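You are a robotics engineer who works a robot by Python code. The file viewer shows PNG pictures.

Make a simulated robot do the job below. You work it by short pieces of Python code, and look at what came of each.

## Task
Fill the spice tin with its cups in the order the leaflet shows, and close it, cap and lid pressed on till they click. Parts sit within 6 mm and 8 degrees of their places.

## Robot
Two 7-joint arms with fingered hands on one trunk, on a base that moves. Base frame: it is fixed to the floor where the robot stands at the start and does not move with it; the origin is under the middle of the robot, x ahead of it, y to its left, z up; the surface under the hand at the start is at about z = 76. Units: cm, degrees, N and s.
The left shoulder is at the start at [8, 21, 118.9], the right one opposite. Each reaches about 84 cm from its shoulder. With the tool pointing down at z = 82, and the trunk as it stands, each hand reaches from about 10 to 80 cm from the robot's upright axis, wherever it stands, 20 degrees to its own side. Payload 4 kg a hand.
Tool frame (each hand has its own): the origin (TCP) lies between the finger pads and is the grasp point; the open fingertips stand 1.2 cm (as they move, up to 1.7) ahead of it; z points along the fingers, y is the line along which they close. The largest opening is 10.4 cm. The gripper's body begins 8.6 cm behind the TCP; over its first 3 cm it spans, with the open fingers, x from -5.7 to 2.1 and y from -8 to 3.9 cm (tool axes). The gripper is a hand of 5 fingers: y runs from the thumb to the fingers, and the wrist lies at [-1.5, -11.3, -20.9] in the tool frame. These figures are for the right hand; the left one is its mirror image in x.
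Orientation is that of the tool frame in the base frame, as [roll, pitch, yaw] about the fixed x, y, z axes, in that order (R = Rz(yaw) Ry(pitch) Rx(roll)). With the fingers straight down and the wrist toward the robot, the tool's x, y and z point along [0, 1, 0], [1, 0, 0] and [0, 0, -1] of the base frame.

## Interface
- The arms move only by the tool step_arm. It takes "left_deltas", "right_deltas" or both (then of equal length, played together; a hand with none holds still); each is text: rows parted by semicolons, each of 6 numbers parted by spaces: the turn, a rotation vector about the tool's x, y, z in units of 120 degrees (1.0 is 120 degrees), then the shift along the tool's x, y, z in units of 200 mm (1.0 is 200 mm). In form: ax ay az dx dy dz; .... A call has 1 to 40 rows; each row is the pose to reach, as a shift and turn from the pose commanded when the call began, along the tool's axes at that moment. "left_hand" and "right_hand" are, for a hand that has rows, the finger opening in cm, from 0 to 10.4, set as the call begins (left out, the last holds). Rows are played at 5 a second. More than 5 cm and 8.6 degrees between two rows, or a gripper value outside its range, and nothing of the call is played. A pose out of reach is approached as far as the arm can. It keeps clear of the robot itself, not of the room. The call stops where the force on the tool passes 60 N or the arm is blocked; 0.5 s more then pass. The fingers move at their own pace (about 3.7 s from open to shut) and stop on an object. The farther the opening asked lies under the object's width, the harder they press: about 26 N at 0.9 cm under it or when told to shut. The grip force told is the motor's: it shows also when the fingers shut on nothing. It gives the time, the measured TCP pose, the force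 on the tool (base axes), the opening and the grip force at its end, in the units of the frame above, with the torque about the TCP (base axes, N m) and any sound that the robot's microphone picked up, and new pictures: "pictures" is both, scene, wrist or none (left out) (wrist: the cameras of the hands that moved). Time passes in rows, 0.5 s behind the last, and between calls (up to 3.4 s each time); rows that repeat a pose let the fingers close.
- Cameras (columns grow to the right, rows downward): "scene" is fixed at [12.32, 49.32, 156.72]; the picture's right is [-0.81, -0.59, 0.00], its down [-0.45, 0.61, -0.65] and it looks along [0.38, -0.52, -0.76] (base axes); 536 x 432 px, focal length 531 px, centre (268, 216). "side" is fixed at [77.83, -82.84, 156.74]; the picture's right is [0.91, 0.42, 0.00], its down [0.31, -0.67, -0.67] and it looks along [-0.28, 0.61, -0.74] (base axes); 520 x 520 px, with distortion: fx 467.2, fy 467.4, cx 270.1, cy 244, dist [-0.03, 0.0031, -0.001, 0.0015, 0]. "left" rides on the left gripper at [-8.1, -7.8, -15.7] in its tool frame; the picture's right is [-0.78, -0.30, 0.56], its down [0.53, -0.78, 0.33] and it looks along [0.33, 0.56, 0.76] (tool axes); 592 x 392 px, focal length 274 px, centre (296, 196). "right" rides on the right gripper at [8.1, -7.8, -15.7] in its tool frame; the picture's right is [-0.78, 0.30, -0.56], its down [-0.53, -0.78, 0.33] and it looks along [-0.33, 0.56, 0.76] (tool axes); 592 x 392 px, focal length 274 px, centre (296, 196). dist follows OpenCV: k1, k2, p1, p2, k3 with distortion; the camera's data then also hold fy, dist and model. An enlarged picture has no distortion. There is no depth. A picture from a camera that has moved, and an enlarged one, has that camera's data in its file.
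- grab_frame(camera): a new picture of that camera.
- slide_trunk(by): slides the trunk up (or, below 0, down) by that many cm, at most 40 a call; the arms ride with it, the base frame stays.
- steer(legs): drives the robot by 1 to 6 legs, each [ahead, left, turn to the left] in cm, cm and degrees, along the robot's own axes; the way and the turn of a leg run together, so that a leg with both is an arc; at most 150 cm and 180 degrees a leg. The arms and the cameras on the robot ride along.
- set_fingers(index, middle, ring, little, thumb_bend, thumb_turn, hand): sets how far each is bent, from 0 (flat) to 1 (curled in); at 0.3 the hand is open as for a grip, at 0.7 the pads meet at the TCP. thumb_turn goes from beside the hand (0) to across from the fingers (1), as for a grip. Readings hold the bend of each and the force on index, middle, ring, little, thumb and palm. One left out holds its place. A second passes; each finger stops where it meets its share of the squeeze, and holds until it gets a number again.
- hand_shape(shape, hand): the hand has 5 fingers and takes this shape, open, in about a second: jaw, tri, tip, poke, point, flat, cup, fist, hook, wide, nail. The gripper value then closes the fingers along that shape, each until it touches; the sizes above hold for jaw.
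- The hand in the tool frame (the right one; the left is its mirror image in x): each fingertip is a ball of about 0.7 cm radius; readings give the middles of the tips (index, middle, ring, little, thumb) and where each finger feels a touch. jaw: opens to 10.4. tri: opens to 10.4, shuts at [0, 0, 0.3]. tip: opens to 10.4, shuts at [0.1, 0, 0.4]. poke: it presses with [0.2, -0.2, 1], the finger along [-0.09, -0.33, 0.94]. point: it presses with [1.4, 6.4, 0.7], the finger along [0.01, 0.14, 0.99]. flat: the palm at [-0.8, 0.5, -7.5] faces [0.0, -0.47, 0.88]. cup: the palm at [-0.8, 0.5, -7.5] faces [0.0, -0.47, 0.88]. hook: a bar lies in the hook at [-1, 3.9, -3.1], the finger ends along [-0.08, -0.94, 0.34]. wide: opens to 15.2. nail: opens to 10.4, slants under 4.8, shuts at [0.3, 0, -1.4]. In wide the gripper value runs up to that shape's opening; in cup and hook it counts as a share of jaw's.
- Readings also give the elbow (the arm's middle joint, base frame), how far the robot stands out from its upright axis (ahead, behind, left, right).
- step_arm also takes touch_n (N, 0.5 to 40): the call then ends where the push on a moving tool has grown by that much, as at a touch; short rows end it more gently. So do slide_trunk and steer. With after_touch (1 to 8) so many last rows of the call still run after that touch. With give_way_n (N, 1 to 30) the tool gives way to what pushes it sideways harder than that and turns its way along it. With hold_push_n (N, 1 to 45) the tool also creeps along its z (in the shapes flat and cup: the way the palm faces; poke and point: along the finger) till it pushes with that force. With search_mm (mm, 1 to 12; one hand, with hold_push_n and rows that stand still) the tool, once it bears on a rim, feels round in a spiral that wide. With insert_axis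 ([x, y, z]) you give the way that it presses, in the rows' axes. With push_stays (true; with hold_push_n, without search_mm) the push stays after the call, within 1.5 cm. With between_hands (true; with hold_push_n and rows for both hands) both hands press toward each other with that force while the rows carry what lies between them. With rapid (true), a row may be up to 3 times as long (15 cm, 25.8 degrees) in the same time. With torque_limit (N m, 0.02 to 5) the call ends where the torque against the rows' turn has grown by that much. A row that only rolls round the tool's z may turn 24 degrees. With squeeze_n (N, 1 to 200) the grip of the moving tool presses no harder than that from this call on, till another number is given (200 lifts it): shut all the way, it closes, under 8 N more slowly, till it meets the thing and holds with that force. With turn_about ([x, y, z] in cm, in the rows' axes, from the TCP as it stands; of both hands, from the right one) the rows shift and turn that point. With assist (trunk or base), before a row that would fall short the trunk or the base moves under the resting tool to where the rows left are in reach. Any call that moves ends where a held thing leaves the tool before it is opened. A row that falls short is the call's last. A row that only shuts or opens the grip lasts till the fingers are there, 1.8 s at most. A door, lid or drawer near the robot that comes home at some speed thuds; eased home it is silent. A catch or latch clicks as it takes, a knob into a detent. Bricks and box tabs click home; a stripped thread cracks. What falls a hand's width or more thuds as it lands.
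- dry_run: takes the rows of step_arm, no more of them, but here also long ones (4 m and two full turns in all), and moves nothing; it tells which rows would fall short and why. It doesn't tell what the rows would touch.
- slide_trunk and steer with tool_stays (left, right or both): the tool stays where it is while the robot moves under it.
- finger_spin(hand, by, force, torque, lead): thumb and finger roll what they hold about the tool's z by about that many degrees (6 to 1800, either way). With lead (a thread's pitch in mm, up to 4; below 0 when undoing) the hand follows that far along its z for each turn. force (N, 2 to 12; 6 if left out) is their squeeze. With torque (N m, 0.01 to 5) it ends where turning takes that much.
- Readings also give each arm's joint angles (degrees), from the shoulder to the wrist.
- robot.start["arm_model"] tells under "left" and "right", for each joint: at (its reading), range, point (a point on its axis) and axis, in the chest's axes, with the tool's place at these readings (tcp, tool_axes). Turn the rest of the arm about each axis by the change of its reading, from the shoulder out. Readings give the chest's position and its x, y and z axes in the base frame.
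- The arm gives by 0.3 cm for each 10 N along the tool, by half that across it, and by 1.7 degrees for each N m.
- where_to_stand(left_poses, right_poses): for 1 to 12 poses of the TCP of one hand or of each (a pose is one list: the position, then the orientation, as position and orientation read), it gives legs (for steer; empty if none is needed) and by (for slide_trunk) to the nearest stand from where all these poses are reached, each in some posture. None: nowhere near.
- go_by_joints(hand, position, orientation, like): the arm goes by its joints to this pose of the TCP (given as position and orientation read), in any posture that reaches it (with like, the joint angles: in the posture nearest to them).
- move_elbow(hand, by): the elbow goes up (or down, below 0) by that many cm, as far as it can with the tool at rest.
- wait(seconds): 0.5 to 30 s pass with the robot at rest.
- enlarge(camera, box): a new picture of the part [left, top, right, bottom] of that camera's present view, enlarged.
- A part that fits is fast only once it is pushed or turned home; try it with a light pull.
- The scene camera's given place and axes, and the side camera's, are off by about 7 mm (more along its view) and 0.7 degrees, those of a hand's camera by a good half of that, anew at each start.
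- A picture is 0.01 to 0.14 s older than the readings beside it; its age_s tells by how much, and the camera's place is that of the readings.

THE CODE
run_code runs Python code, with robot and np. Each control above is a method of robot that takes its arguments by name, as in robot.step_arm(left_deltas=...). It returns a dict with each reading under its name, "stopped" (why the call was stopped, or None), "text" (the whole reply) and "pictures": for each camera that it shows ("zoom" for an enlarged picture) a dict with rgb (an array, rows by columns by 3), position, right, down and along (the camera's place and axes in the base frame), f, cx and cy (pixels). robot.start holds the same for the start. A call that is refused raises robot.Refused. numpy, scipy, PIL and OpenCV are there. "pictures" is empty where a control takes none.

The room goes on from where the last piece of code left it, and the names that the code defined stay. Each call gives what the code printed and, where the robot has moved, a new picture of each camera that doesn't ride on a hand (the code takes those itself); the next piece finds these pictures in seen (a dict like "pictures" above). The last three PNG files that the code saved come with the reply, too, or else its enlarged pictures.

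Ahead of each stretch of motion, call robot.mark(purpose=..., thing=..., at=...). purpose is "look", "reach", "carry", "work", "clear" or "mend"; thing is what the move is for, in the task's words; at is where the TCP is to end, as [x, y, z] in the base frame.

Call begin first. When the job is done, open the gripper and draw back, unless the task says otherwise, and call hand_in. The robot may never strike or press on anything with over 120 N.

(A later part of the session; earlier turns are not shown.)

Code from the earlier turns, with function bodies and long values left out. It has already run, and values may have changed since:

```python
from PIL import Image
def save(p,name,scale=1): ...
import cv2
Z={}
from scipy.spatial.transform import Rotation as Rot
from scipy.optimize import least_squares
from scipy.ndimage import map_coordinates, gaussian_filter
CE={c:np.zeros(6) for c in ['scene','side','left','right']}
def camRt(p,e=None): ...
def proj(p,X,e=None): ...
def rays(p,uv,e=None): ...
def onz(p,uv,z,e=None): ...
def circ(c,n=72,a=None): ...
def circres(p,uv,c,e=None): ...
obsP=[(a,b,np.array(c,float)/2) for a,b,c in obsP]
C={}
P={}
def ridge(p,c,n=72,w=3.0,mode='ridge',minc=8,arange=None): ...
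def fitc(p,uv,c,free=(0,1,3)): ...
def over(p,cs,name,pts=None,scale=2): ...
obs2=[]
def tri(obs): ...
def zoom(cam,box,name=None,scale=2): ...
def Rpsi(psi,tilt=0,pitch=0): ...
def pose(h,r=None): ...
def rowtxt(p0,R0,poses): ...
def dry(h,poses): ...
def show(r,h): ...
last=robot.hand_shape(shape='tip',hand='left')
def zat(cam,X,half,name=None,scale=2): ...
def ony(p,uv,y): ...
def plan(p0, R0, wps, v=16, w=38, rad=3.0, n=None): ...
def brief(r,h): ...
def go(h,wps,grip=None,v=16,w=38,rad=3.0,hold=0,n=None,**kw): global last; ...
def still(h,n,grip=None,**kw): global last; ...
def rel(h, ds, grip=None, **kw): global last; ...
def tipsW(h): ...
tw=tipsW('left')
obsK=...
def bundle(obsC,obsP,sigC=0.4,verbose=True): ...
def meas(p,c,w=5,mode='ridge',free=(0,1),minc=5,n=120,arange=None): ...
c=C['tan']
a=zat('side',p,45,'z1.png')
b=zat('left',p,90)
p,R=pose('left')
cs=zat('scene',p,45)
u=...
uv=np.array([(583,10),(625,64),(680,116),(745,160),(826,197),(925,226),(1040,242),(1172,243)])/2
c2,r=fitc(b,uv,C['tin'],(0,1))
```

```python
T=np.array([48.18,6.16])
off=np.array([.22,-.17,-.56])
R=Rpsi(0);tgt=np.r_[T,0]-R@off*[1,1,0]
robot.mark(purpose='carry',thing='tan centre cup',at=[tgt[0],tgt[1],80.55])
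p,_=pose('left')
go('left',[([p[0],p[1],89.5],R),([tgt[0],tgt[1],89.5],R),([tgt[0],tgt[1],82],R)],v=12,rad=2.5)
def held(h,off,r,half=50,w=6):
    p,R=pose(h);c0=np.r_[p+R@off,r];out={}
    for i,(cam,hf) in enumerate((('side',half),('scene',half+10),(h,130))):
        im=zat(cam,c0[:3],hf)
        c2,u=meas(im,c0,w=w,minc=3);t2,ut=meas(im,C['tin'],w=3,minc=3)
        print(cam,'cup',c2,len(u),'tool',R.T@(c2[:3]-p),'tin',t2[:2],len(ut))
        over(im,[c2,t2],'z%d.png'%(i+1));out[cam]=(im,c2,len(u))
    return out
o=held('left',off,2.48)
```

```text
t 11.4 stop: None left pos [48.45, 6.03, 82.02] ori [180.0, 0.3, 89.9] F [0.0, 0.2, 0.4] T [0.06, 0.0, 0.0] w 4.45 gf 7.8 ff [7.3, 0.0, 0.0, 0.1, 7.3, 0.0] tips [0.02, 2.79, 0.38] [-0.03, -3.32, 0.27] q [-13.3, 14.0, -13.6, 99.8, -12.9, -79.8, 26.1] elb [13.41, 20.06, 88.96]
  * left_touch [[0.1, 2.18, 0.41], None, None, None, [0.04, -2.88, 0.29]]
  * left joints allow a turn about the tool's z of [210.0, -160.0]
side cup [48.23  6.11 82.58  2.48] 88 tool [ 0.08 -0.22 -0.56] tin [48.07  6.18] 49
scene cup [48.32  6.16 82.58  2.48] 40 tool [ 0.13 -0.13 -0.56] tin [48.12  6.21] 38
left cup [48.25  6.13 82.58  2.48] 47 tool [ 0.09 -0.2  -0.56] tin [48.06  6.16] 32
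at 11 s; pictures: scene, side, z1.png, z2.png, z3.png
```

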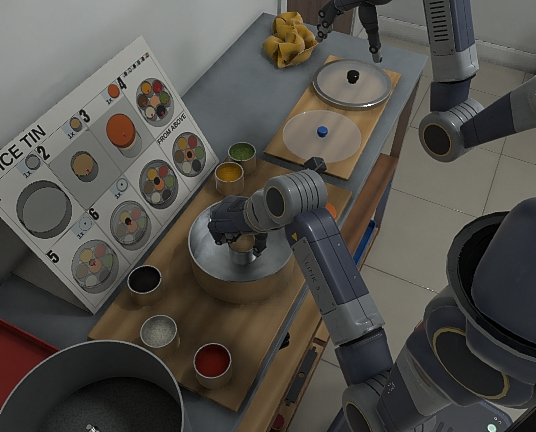

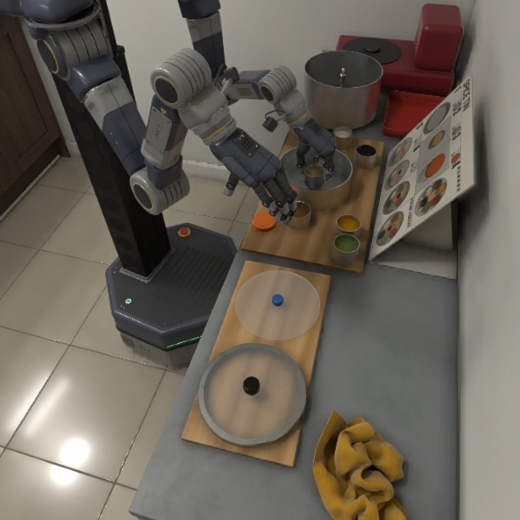

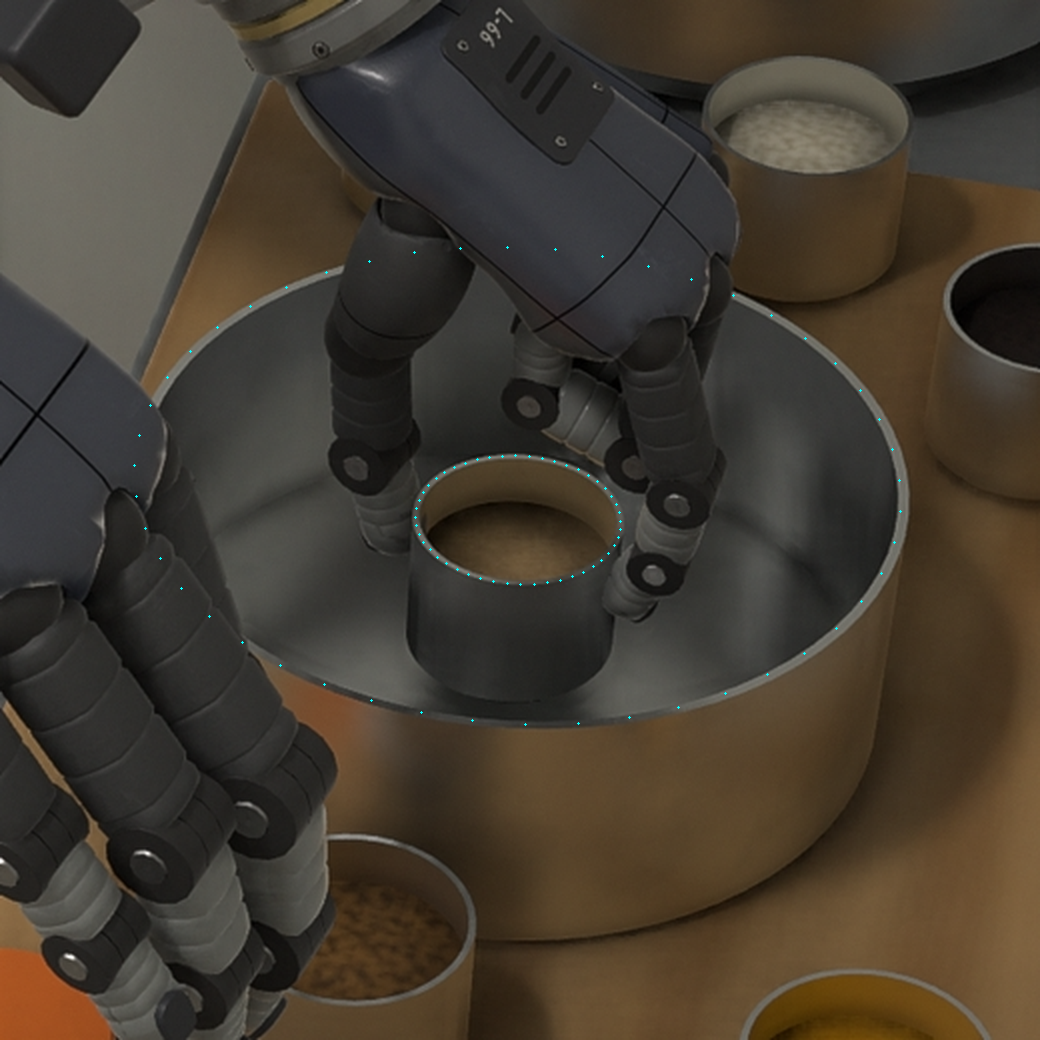

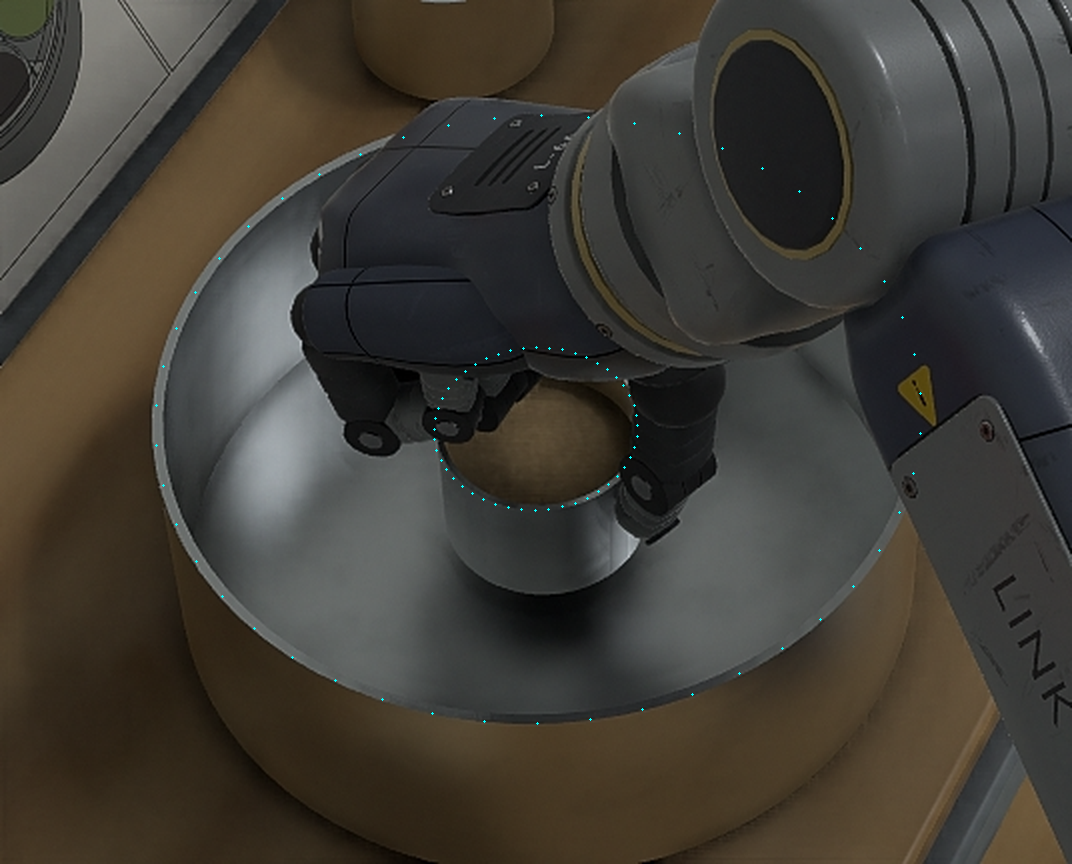

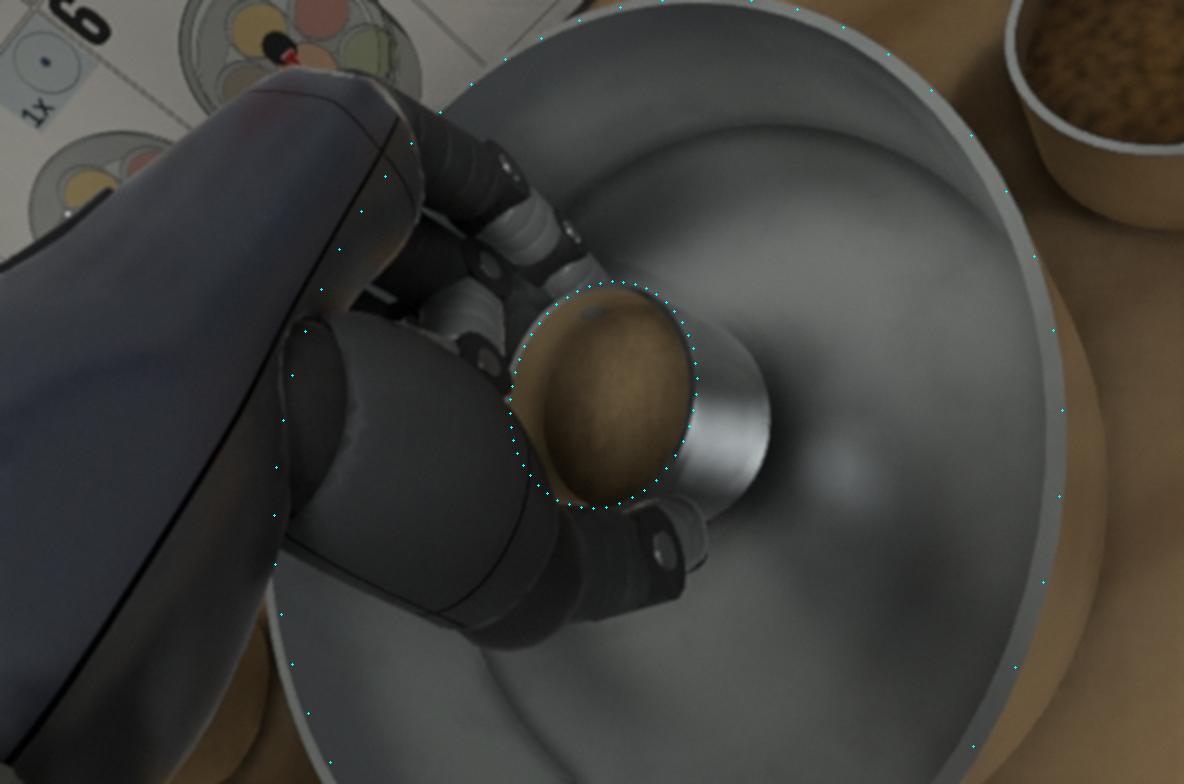

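```python
from scipy.optimize import minimize
def grads(p,s):
    key='g%.1f'%s
    if key not in p:
        im=np.sqrt(np.asarray(p['rgb'],float)+10)*16
        p[key]=[(gaussian_filter(im[:,:,k],s,order=(0,1))*s*2.5,gaussian_filter(im[:,:,k],s,order=(1,0))*s*2.5) for k in range(3)]
    return p[key]
def escore(p,X,Tn,s):
    q=proj(p,X);t=proj(p,X+Tn*1e-3)-q;t/=np.linalg.norm(t,axis=1)[:,None]
    co=[q[:,1]-.5,q[:,0]-.5];e=0
    for gx,gy in grads(p,s):
        e=e+(map_coordinates(gx,co,order=1)*t[:,1]-map_coordinates(gy,co,order=1)*t[:,0])**2
    e=np.sqrt(e);return (e/(e+25)).sum()
AA=np.linspace(0,2*np.pi,120,endpoint=False);UU=np.c_[np.cos(AA),np.sin(AA),0*AA];TT=np.c_[-np.sin(AA),np.cos(AA),0*AA]
def model_pts(p,x,rings):
    Rm=Rot.from_rotvec(np.radians([x[3],x[4],0])).as_matrix();U=UU@Rm.T;Tn=TT@Rm.T;Xs=[];Ts=[]
    for r,dz,vis in rings:
        X=x[:3]+Rm[:,2]*dz+r*U
        m=np.ones(len(X),bool) if vis=='all' else (((np.array(p['position'])-X)*U).sum(1)>0)
        Xs.append(X[m]);Ts.append(Tn[m])
    return np.vstack(Xs),np.vstack(Ts)
def fitm(ims,x0,rings,free=(0,1,2,3,4),scales=(3,1.5,.8)):
    x=np.r_[x0,0,0][:5].astype(float);free=list(free);sc=np.array([1,1,1,15,15.])[free]
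    for s in scales:
        def f(y):
            z=x.copy();z[free]=y*sc;return -sum(escore(p,*model_pts(p,z,rings),s) for p in ims)
        y0=x[free]/sc
        r=minimize(f,y0,method='Nelder-Mead',options=dict(initial_simplex=np.vstack([y0,y0+np.eye(len(y0))*.04*s]),xatol=.003,fatol=.02,maxfev=500))
        x[free]=r.x*sc
    return x
def overm(p,items,name,scale=2):
    im=np.array(Image.fromarray(np.clip(np.asarray(p['rgb'],float)*1.4,0,255).astype('uint8')).resize((p['rgb'].shape[1]*scale,p['rgb'].shape[0]*scale),Image.LANCZOS))
    for x,rings in items:
        for q in proj(p,model_pts(p,np.r_[x,0,0][:5],rings)[0][::3])*scale:
            if np.abs(q).max()<5000: cv2.circle(im,(int(q[0]),int(q[1])),1,(0,255,255),-1)
    Image.fromarray(im).save(name)
ims=[o[k][0] for k in o]
for ri in (9.0,9.05,9.1):
  for ro in (9.27,9.32,9.37):
    rg=[(ri,0,'all'),(ro,0,'all')];x=fitm(ims[:2],C['tin'][:3],rg,(0,1,2),(1.5,.8));print(ri,ro,x,sum(escore(p,*model_pts(p,x,rg),.8) for p in ims[:2]))
M={'tin':[(9.06,0,'all'),(9.31,0,'all')],'tan':[(2.41,0,'all'),(2.55,0,'all'),(2.55,-3.7,'near')],'cup':[(2.68,0,'all'),(2.82,0,'all'),(2.82,-4.1,'near')]}
for hh in (3.9,4.0,4.1,4.2,4.3):
    rg=[(2.82,-hh,'near')];print(hh,sum(escore(Z[k],*model_pts(Z[k],np.r_[C[n][:3],0,0],rg),.8) for k,n in [('side_a','black'),('side_a','white'),('scene_a','black'),('side_b','green'),('scene_t','yellow')]), escore(Z['scene_a'],*model_pts(Z['scene_a'],np.r_[C['tan'][:3],0,0],[(2.55,-hh+.4,'near')]),.8))
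x=fitm(ims,[48.26,6.13,82.58],M['tan']);print(x)
xt=fitm(ims[:2],C['tin'][:3],M['tin'],(0,1,2));print(xt,fitm(ims[2:],C['tin'][:3],M['tin'],(0,1,2)))
overm(ims[0],[(x,M['tan']),(xt,M['tin'])],'z1.png')
```

```text
9.0 9.27 [48.16  6.16 83.89  0.    0.  ] 207.42110280044466
9.0 9.32 [48.16  6.14 83.91  0.    0.  ] 207.62079620100494
9.0 9.37 [48.14  6.13 83.92  0.    0.  ] 180.65752357951123
9.05 9.27 [48.15  6.14 83.91  0.    0.  ] 213.72802628602577
9.05 9.32 [48.15  6.12 83.93  0.    0.  ] 219.48879788568527
9.05 9.37 [48.13  6.1  83.94  0.    0.  ] 200.92595109402822
9.1 9.27 [48.14  6.13 83.92  0.    0.  ] 193.1750787889265
9.1 9.32 [48.14  6.11 83.94  0.    0.  ] 203.7502719334729
9.1 9.37 [48.12  6.09 83.95  0.    0.  ] 189.90380021903366
3.9 98.03162035978508 23.029783581924725
4.0 138.49326250873563 24.41135123873357
4.1 110.58236372256587 17.457285837262877
4.2 84.843048287378 12.880555705307433
4.3 92.69935438003652 12.854471107117067
[48.27  6.06 82.72 -0.85  0.73]
[48.15  6.12 83.93  0.    0.  ] [48.    6.28 84.03  0.    0.  ]
at 11 s; pictures: z1.png
```

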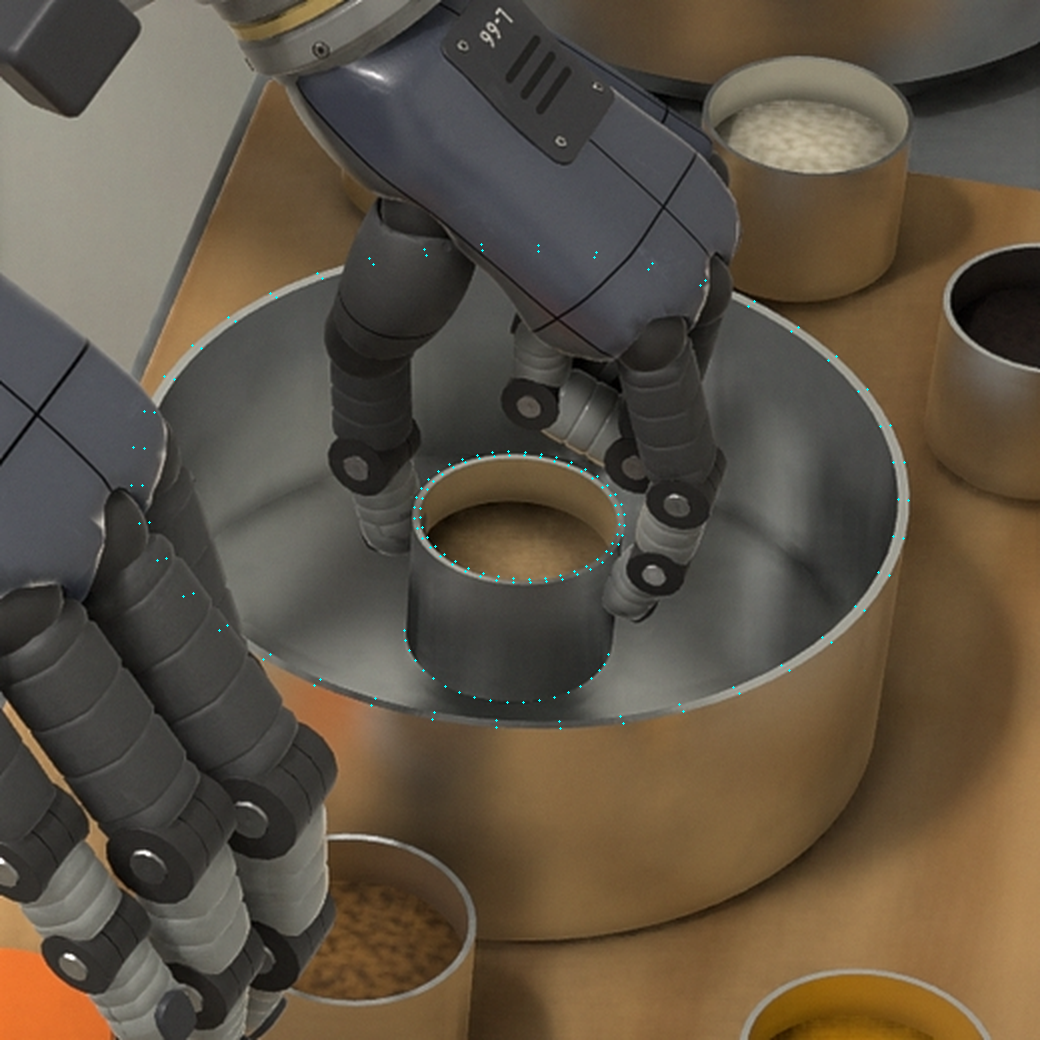

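```python
M['tan'][2]=(2.55,-3.6,'near');M['cup'][2]=(2.82,-4.0,'near');M['tin']=[(9.05,0,'all'),(9.3,0,'all')]
T=np.array([48.16,6.14]);C['tin'][:3]=[48.16,6.14,83.91]
rel('left',[(-.06,.03,-.4),(-.1,.05,-.8),(-.1,.05,-1.1),(-.1,.05,-1.3),(-.1,.05,-1.42),(-.1,.05,-1.54),(-.1,.05,-1.66),(-.1,.05,-1.78)],touch_n=2)
def look(X,model,h=None,half=50,free=(0,1,2,3,4),extra=()):
    ims=[zat('side',X[:3],half),zat('scene',X[:3],half+10)]+([zat(h,X[:3],130)] if h else [])
    x=fitm(ims[:2],X,M[model],free);print(model,'fixed cams',x)
    if h:
        xh=fitm(ims[2:],x,M[model],(0,1));p,R=pose(h);print('   hand cam',xh,'tool',R.T@(x[:3]-p),R.T@(xh[:3]-p))
    for i,im in enumerate(ims): overm(im,[(x,M[model])]+list(extra),'z%d.png'%(i+1))
    return x,ims
x,ims=look(np.r_[T,81.2],'tan')
```

```text
t 13.3 stop: stopped in row 7 (left hand): the force on the tool changed by as much as was asked; the commanded pose now lies on the row's line, as far along as the tool got left pos [48.43, 5.93, 80.58] ori [180.0, 0.3, 89.9] F [0.0, -0.1, -0.1] T [-0.03, 0.01, -0.01] w 4.45 gf 8.4 ff [7.3, 0.0, 0.0, 0.1, 7.4, 0.1] tips [0.02, 2.79, 0.38] [-0.03, -3.32, 0.27] q [-13.2, 12.5, -13.7, 98.6, -13.3, -77.4, 26.5] elb [12.33, 20.39, 89.17]
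  * left_touch [[0.05, 2.24, 0.39], None, None, None, [-0.01, -2.84, 0.31]]
  * left joints allow a turn about the tool's z of [210.0, -160.0]
  * stopped in row 7 (left hand) the force on the tool changed by as much as was asked; the commanded pose now lies on the row's line, as far along as the tool got
tan fixed cams [48.11  6.09 81.35  0.48  0.58]
at 13 s; pictures: scene, side, z1.png, z2.png
```

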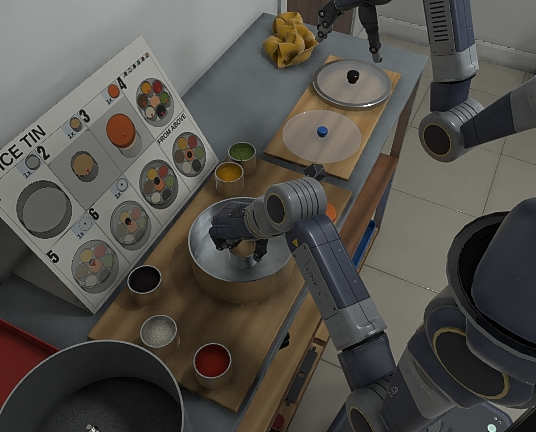

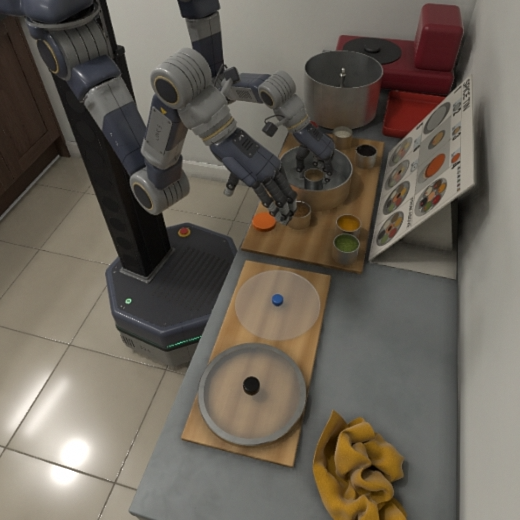

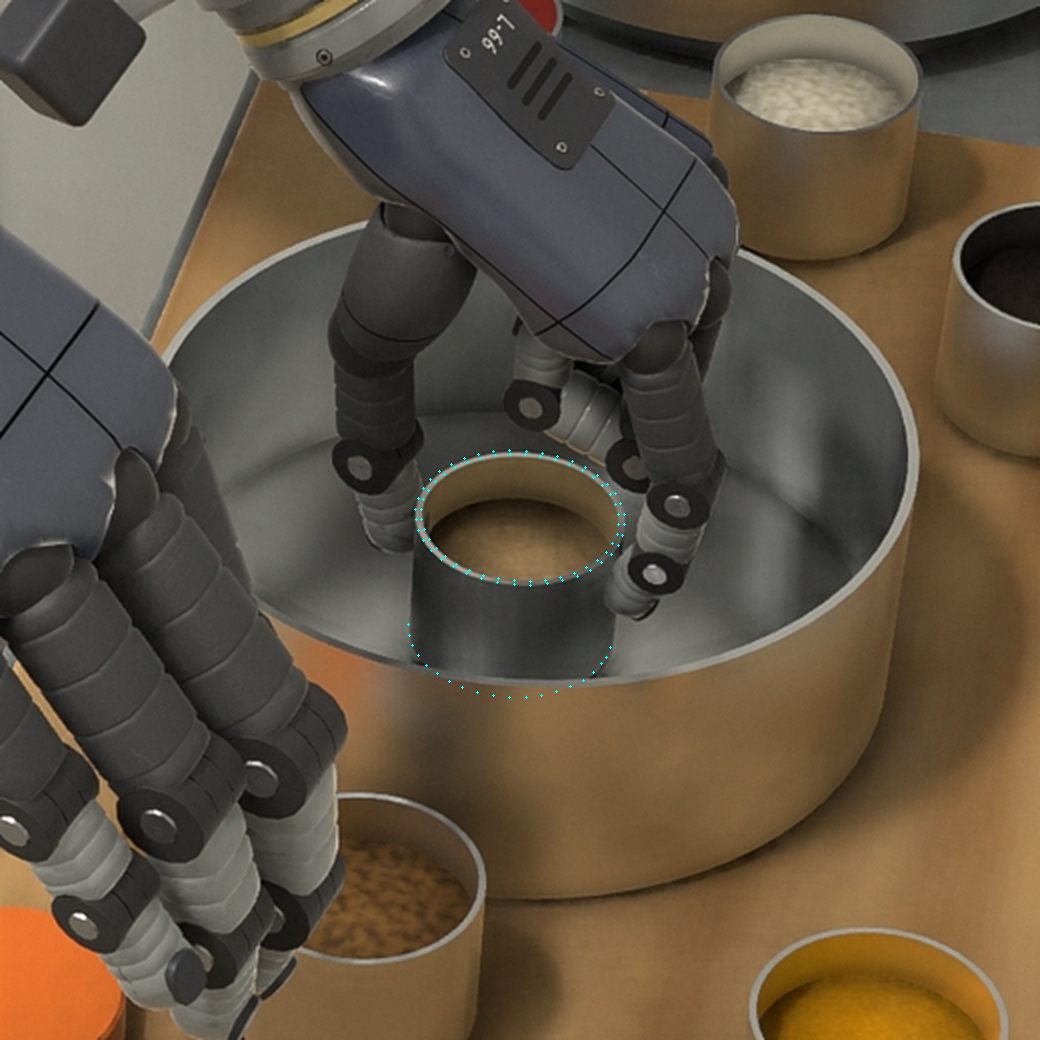

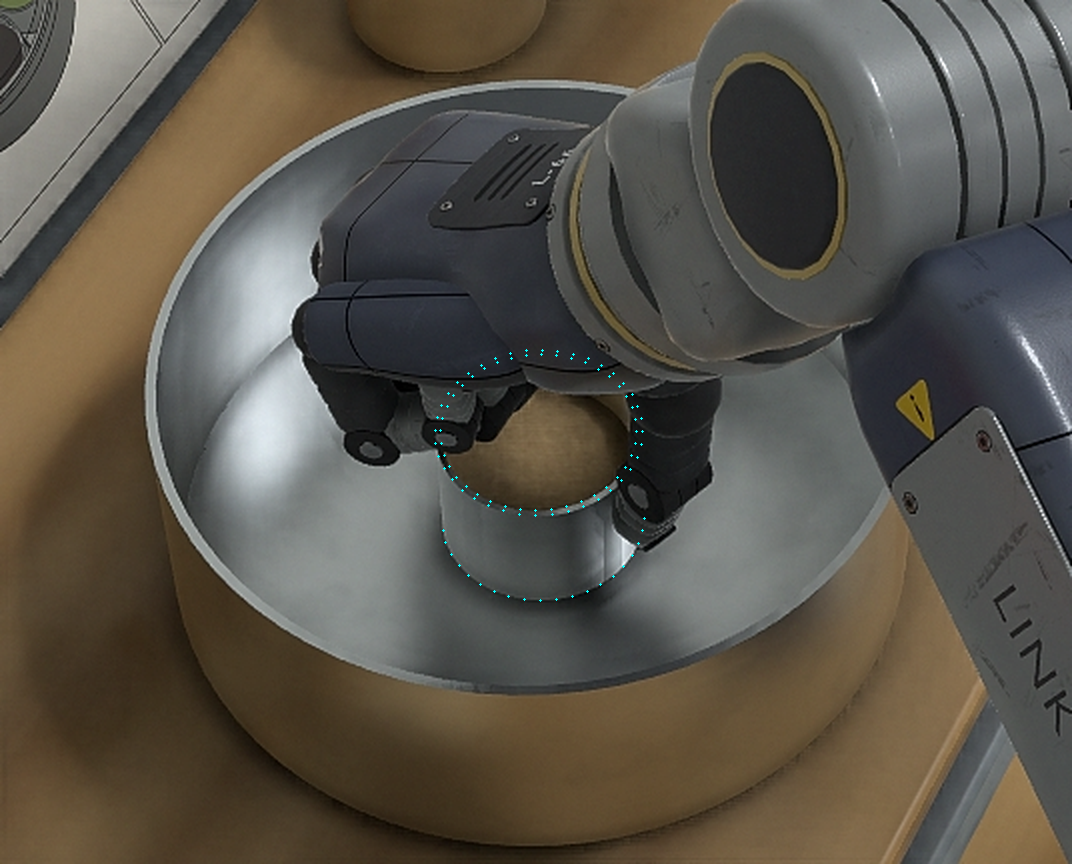

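```python
robot.mark(purpose='clear',thing='tan centre cup',at=[50,42,104])
still('left',2,grip=6.0)
p,R=pose('left')
a=zat('side',p+[0,0,1],36,'z1.png');b=zat('left',p+[0,0,1],75,'z2.png');c=zat('scene',p,40,'z3.png')
print(fitm([a,c],np.r_[T,81.3],M['tan']))
```

```text
t 15.0 stop: None left pos [48.23, 5.97, 80.57] ori [179.9, 0.3, 89.9] F [-0.2, 0.2, 0.1] T [-0.01, -0.03, 0.0] w 6.07 gf 0.1 ff [0.0, 0.0, 0.0, 0.0, 0.0, 0.0] tips [0.01, 3.68, 0.42] [-0.05, -3.8, 0.34] q [-13.2, 12.4, -13.7, 98.7, -13.4, -77.2, 26.7] elb [12.69, 20.38, 89.45]
  * left_mean force [0.38, 0.18, 0.06]
  * right_mean force [0.07, -0.05, -0.06]
  * left joints allow a turn about the tool's z of [210.0, -160.0]
[48.07  6.06 81.32 -0.19  0.13]
at 15 s; pictures: scene, side, z1.png, z2.png, z3.png
```

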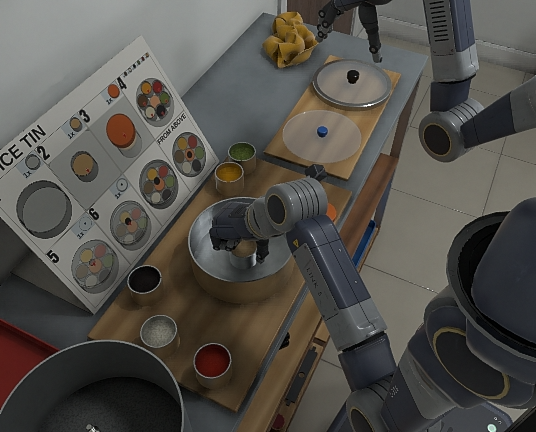

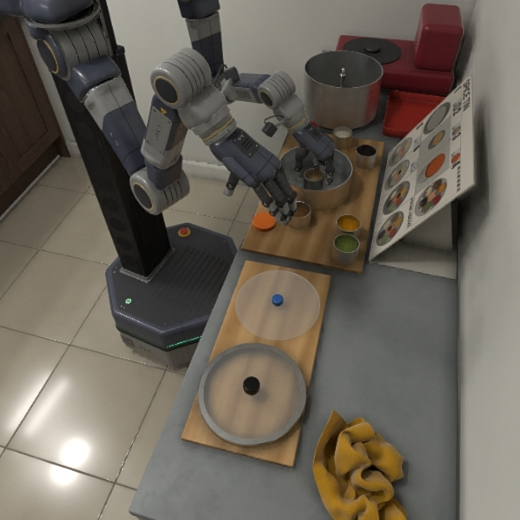

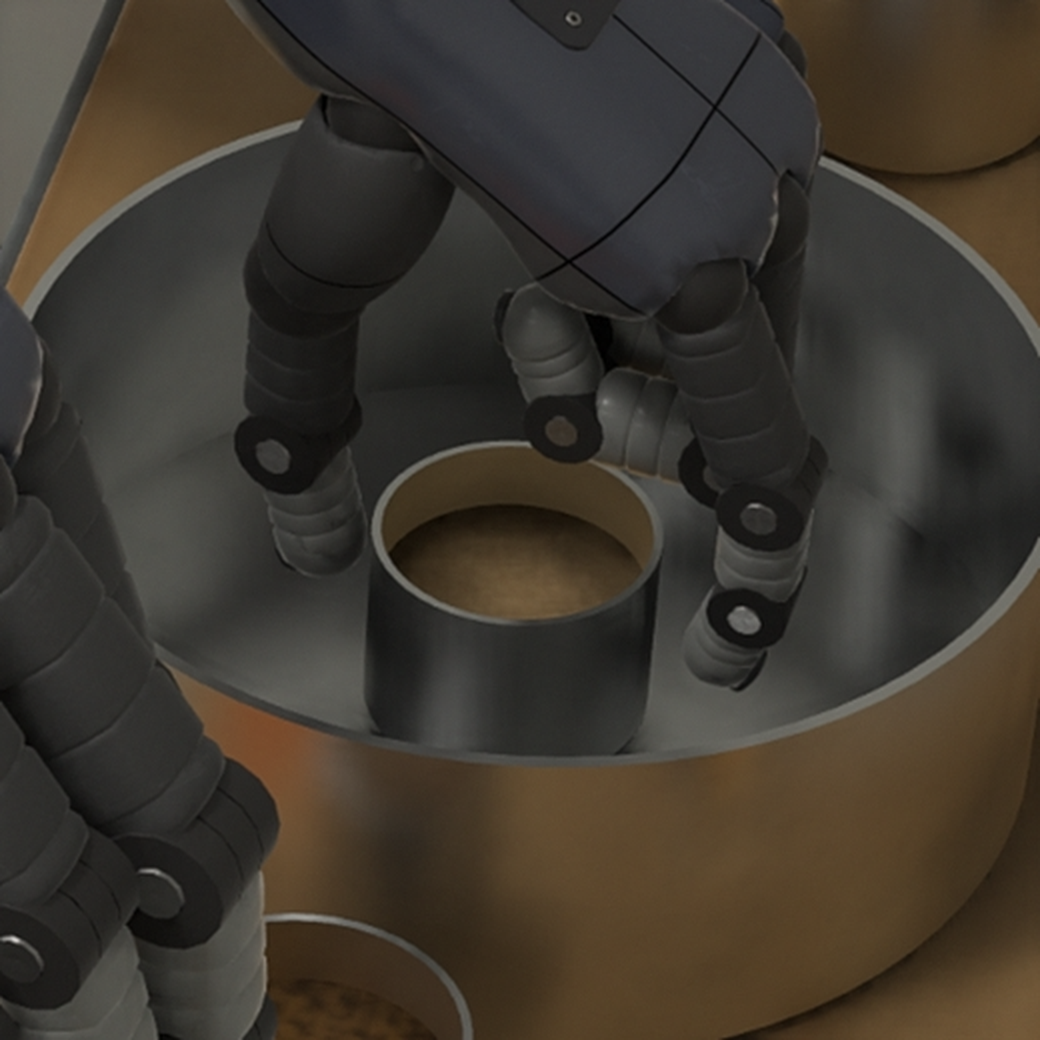

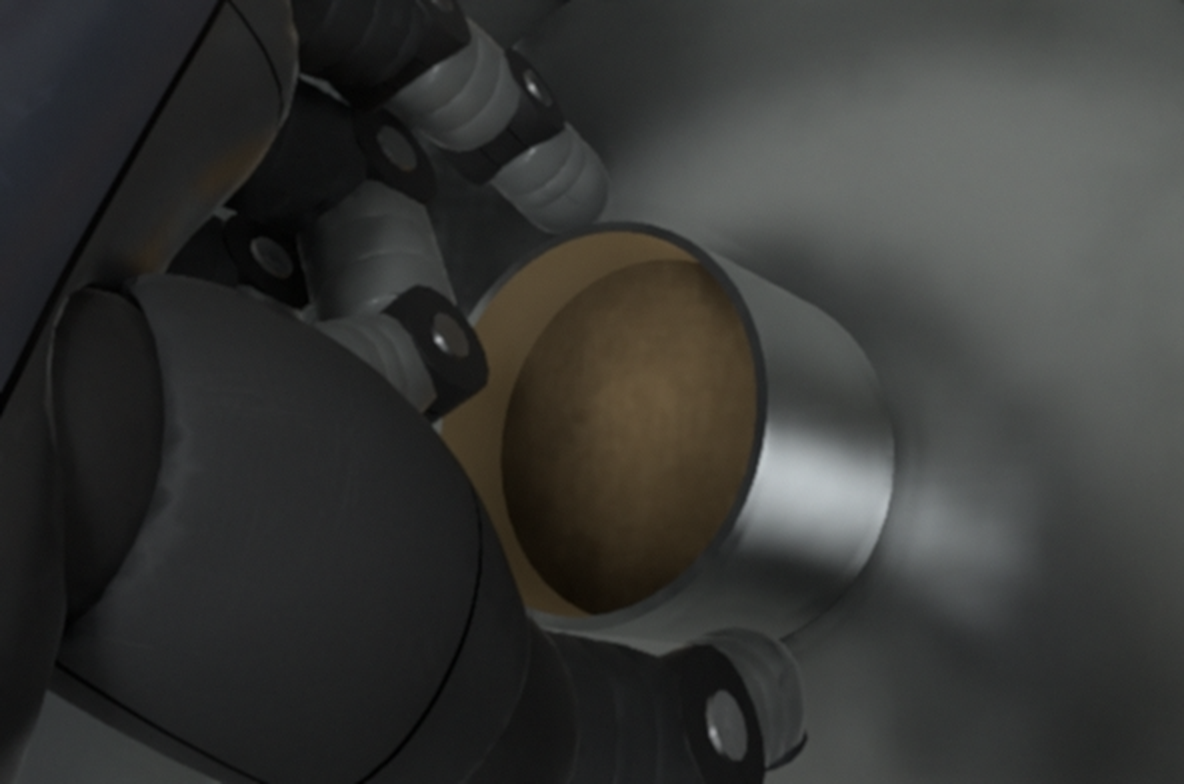

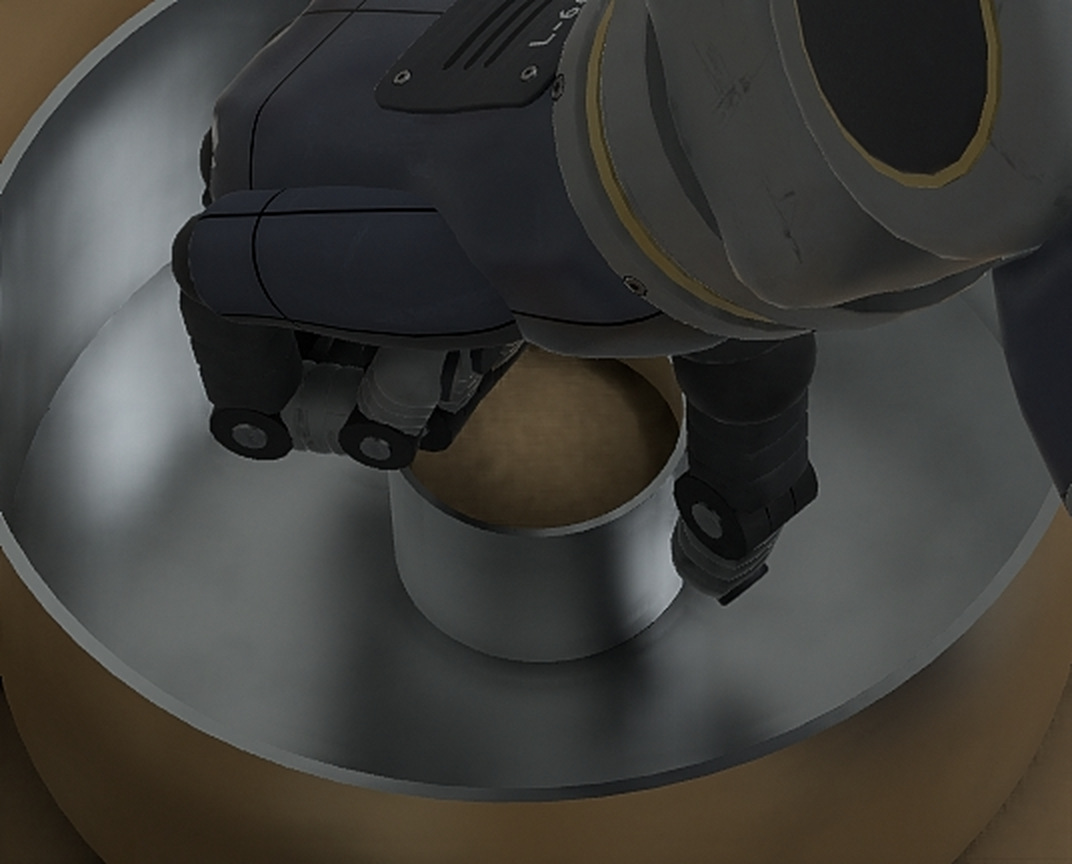

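```python
p,R=pose('left')
for n,u1,u2 in [('idxPIP',(758,518),(441,0)),('idxDIP',(743,621),(538,89)),('thIP',(272,456),(727,725)),('midDIP',(561,431),(451,335)),('midPIP',(714,474),(397,148)),('idxtip',(723,652),(560,185)),('thtip',(319,535),(742,710))]:
    print(n,R.T@(tri([(a,np.array(u1)/2),(b,np.array(u2)/2)])-p))
print('th other disc',R.T@(ony(c,np.array((707,520))/2,p[1]+1.0)-p))
print('px per cm',2*a['f']/np.linalg.norm(p-a['position']))
# arm model
def fk(h,q,r=None):
    r=r or last;m=robot.start['arm_model'][h];Rm=np.eye(3);t=np.zeros(3);pts=[]
    for i in range(7):
        pt=np.array(m['point'][i]);pts.append(Rm@pt+t)
        Ri=Rot.from_rotvec(np.array(m['axis'][i])*np.radians(q[i]-m['at'][i])).as_matrix()
        t=t+Rm@(pt-Ri@pt);Rm=Rm@Ri
    A=np.array(r['chest axes']).T;o=np.array(r['chest position'])
    return A@(Rm@np.array(m['tcp'])+t)+o,A@Rm@np.array(m['tool_axes']).T,np.array(pts)@A.T+o
print(fk('left',last['left_joint angles'])[0],p)
print(dry('left',[([48.3,6,90],Rpsi(0)),([50,25,99],Rpsi(0)),([50,44,101],Rpsi(0))])['text'])
print(dry('right',[([42.25,-11.2,85],Rpsi(0)),([42.25,-11.2,78.5],Rpsi(0))])['text'])
zat('scene',C['cap'][:3],28,'z1.png');zat('side',C['cap'][:3],28,'z2.png');zoom('scene',[95,105,150,160],'z3.png');
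```

```text
idxPIP [-1.11  4.52 -3.5 ]
idxDIP [-0.79  4.39 -1.03]
thIP [-0.8  -4.43 -1.73]
midDIP [ 0.26  0.47 -3.12]
midPIP [ 0.32  3.27 -3.07]
idxtip [0.11 3.86 0.49]
thtip [ 0.17 -3.85  0.56]
th other disc [ 0.98 -4.32 -2.14]
px per cm 55.857091103987315
[48.08  5.96 80.71] [48.23  5.97 80.57]
every row is in reach
left fingertips at the last pose, as now bent (base frame): [[53.8, 44.0, 100.7], [49.7, 44.9, 105.9], [49.5, 46.5, 106.7], [49.3, 47.6, 107.3], [46.3, 44.0, 100.8]]
every row is in reach
right fingertips at the last pose, as now bent (base frame): [[47.9, -10.5, 78.3], [48.0, -12.2, 78.2], [48.0, -13.9, 78.6], [47.8, -15.4, 80.5], [36.2, -11.1, 78.4]]
at 15 s; pictures: scene, side, z1.png, z2.png, z3.png
```

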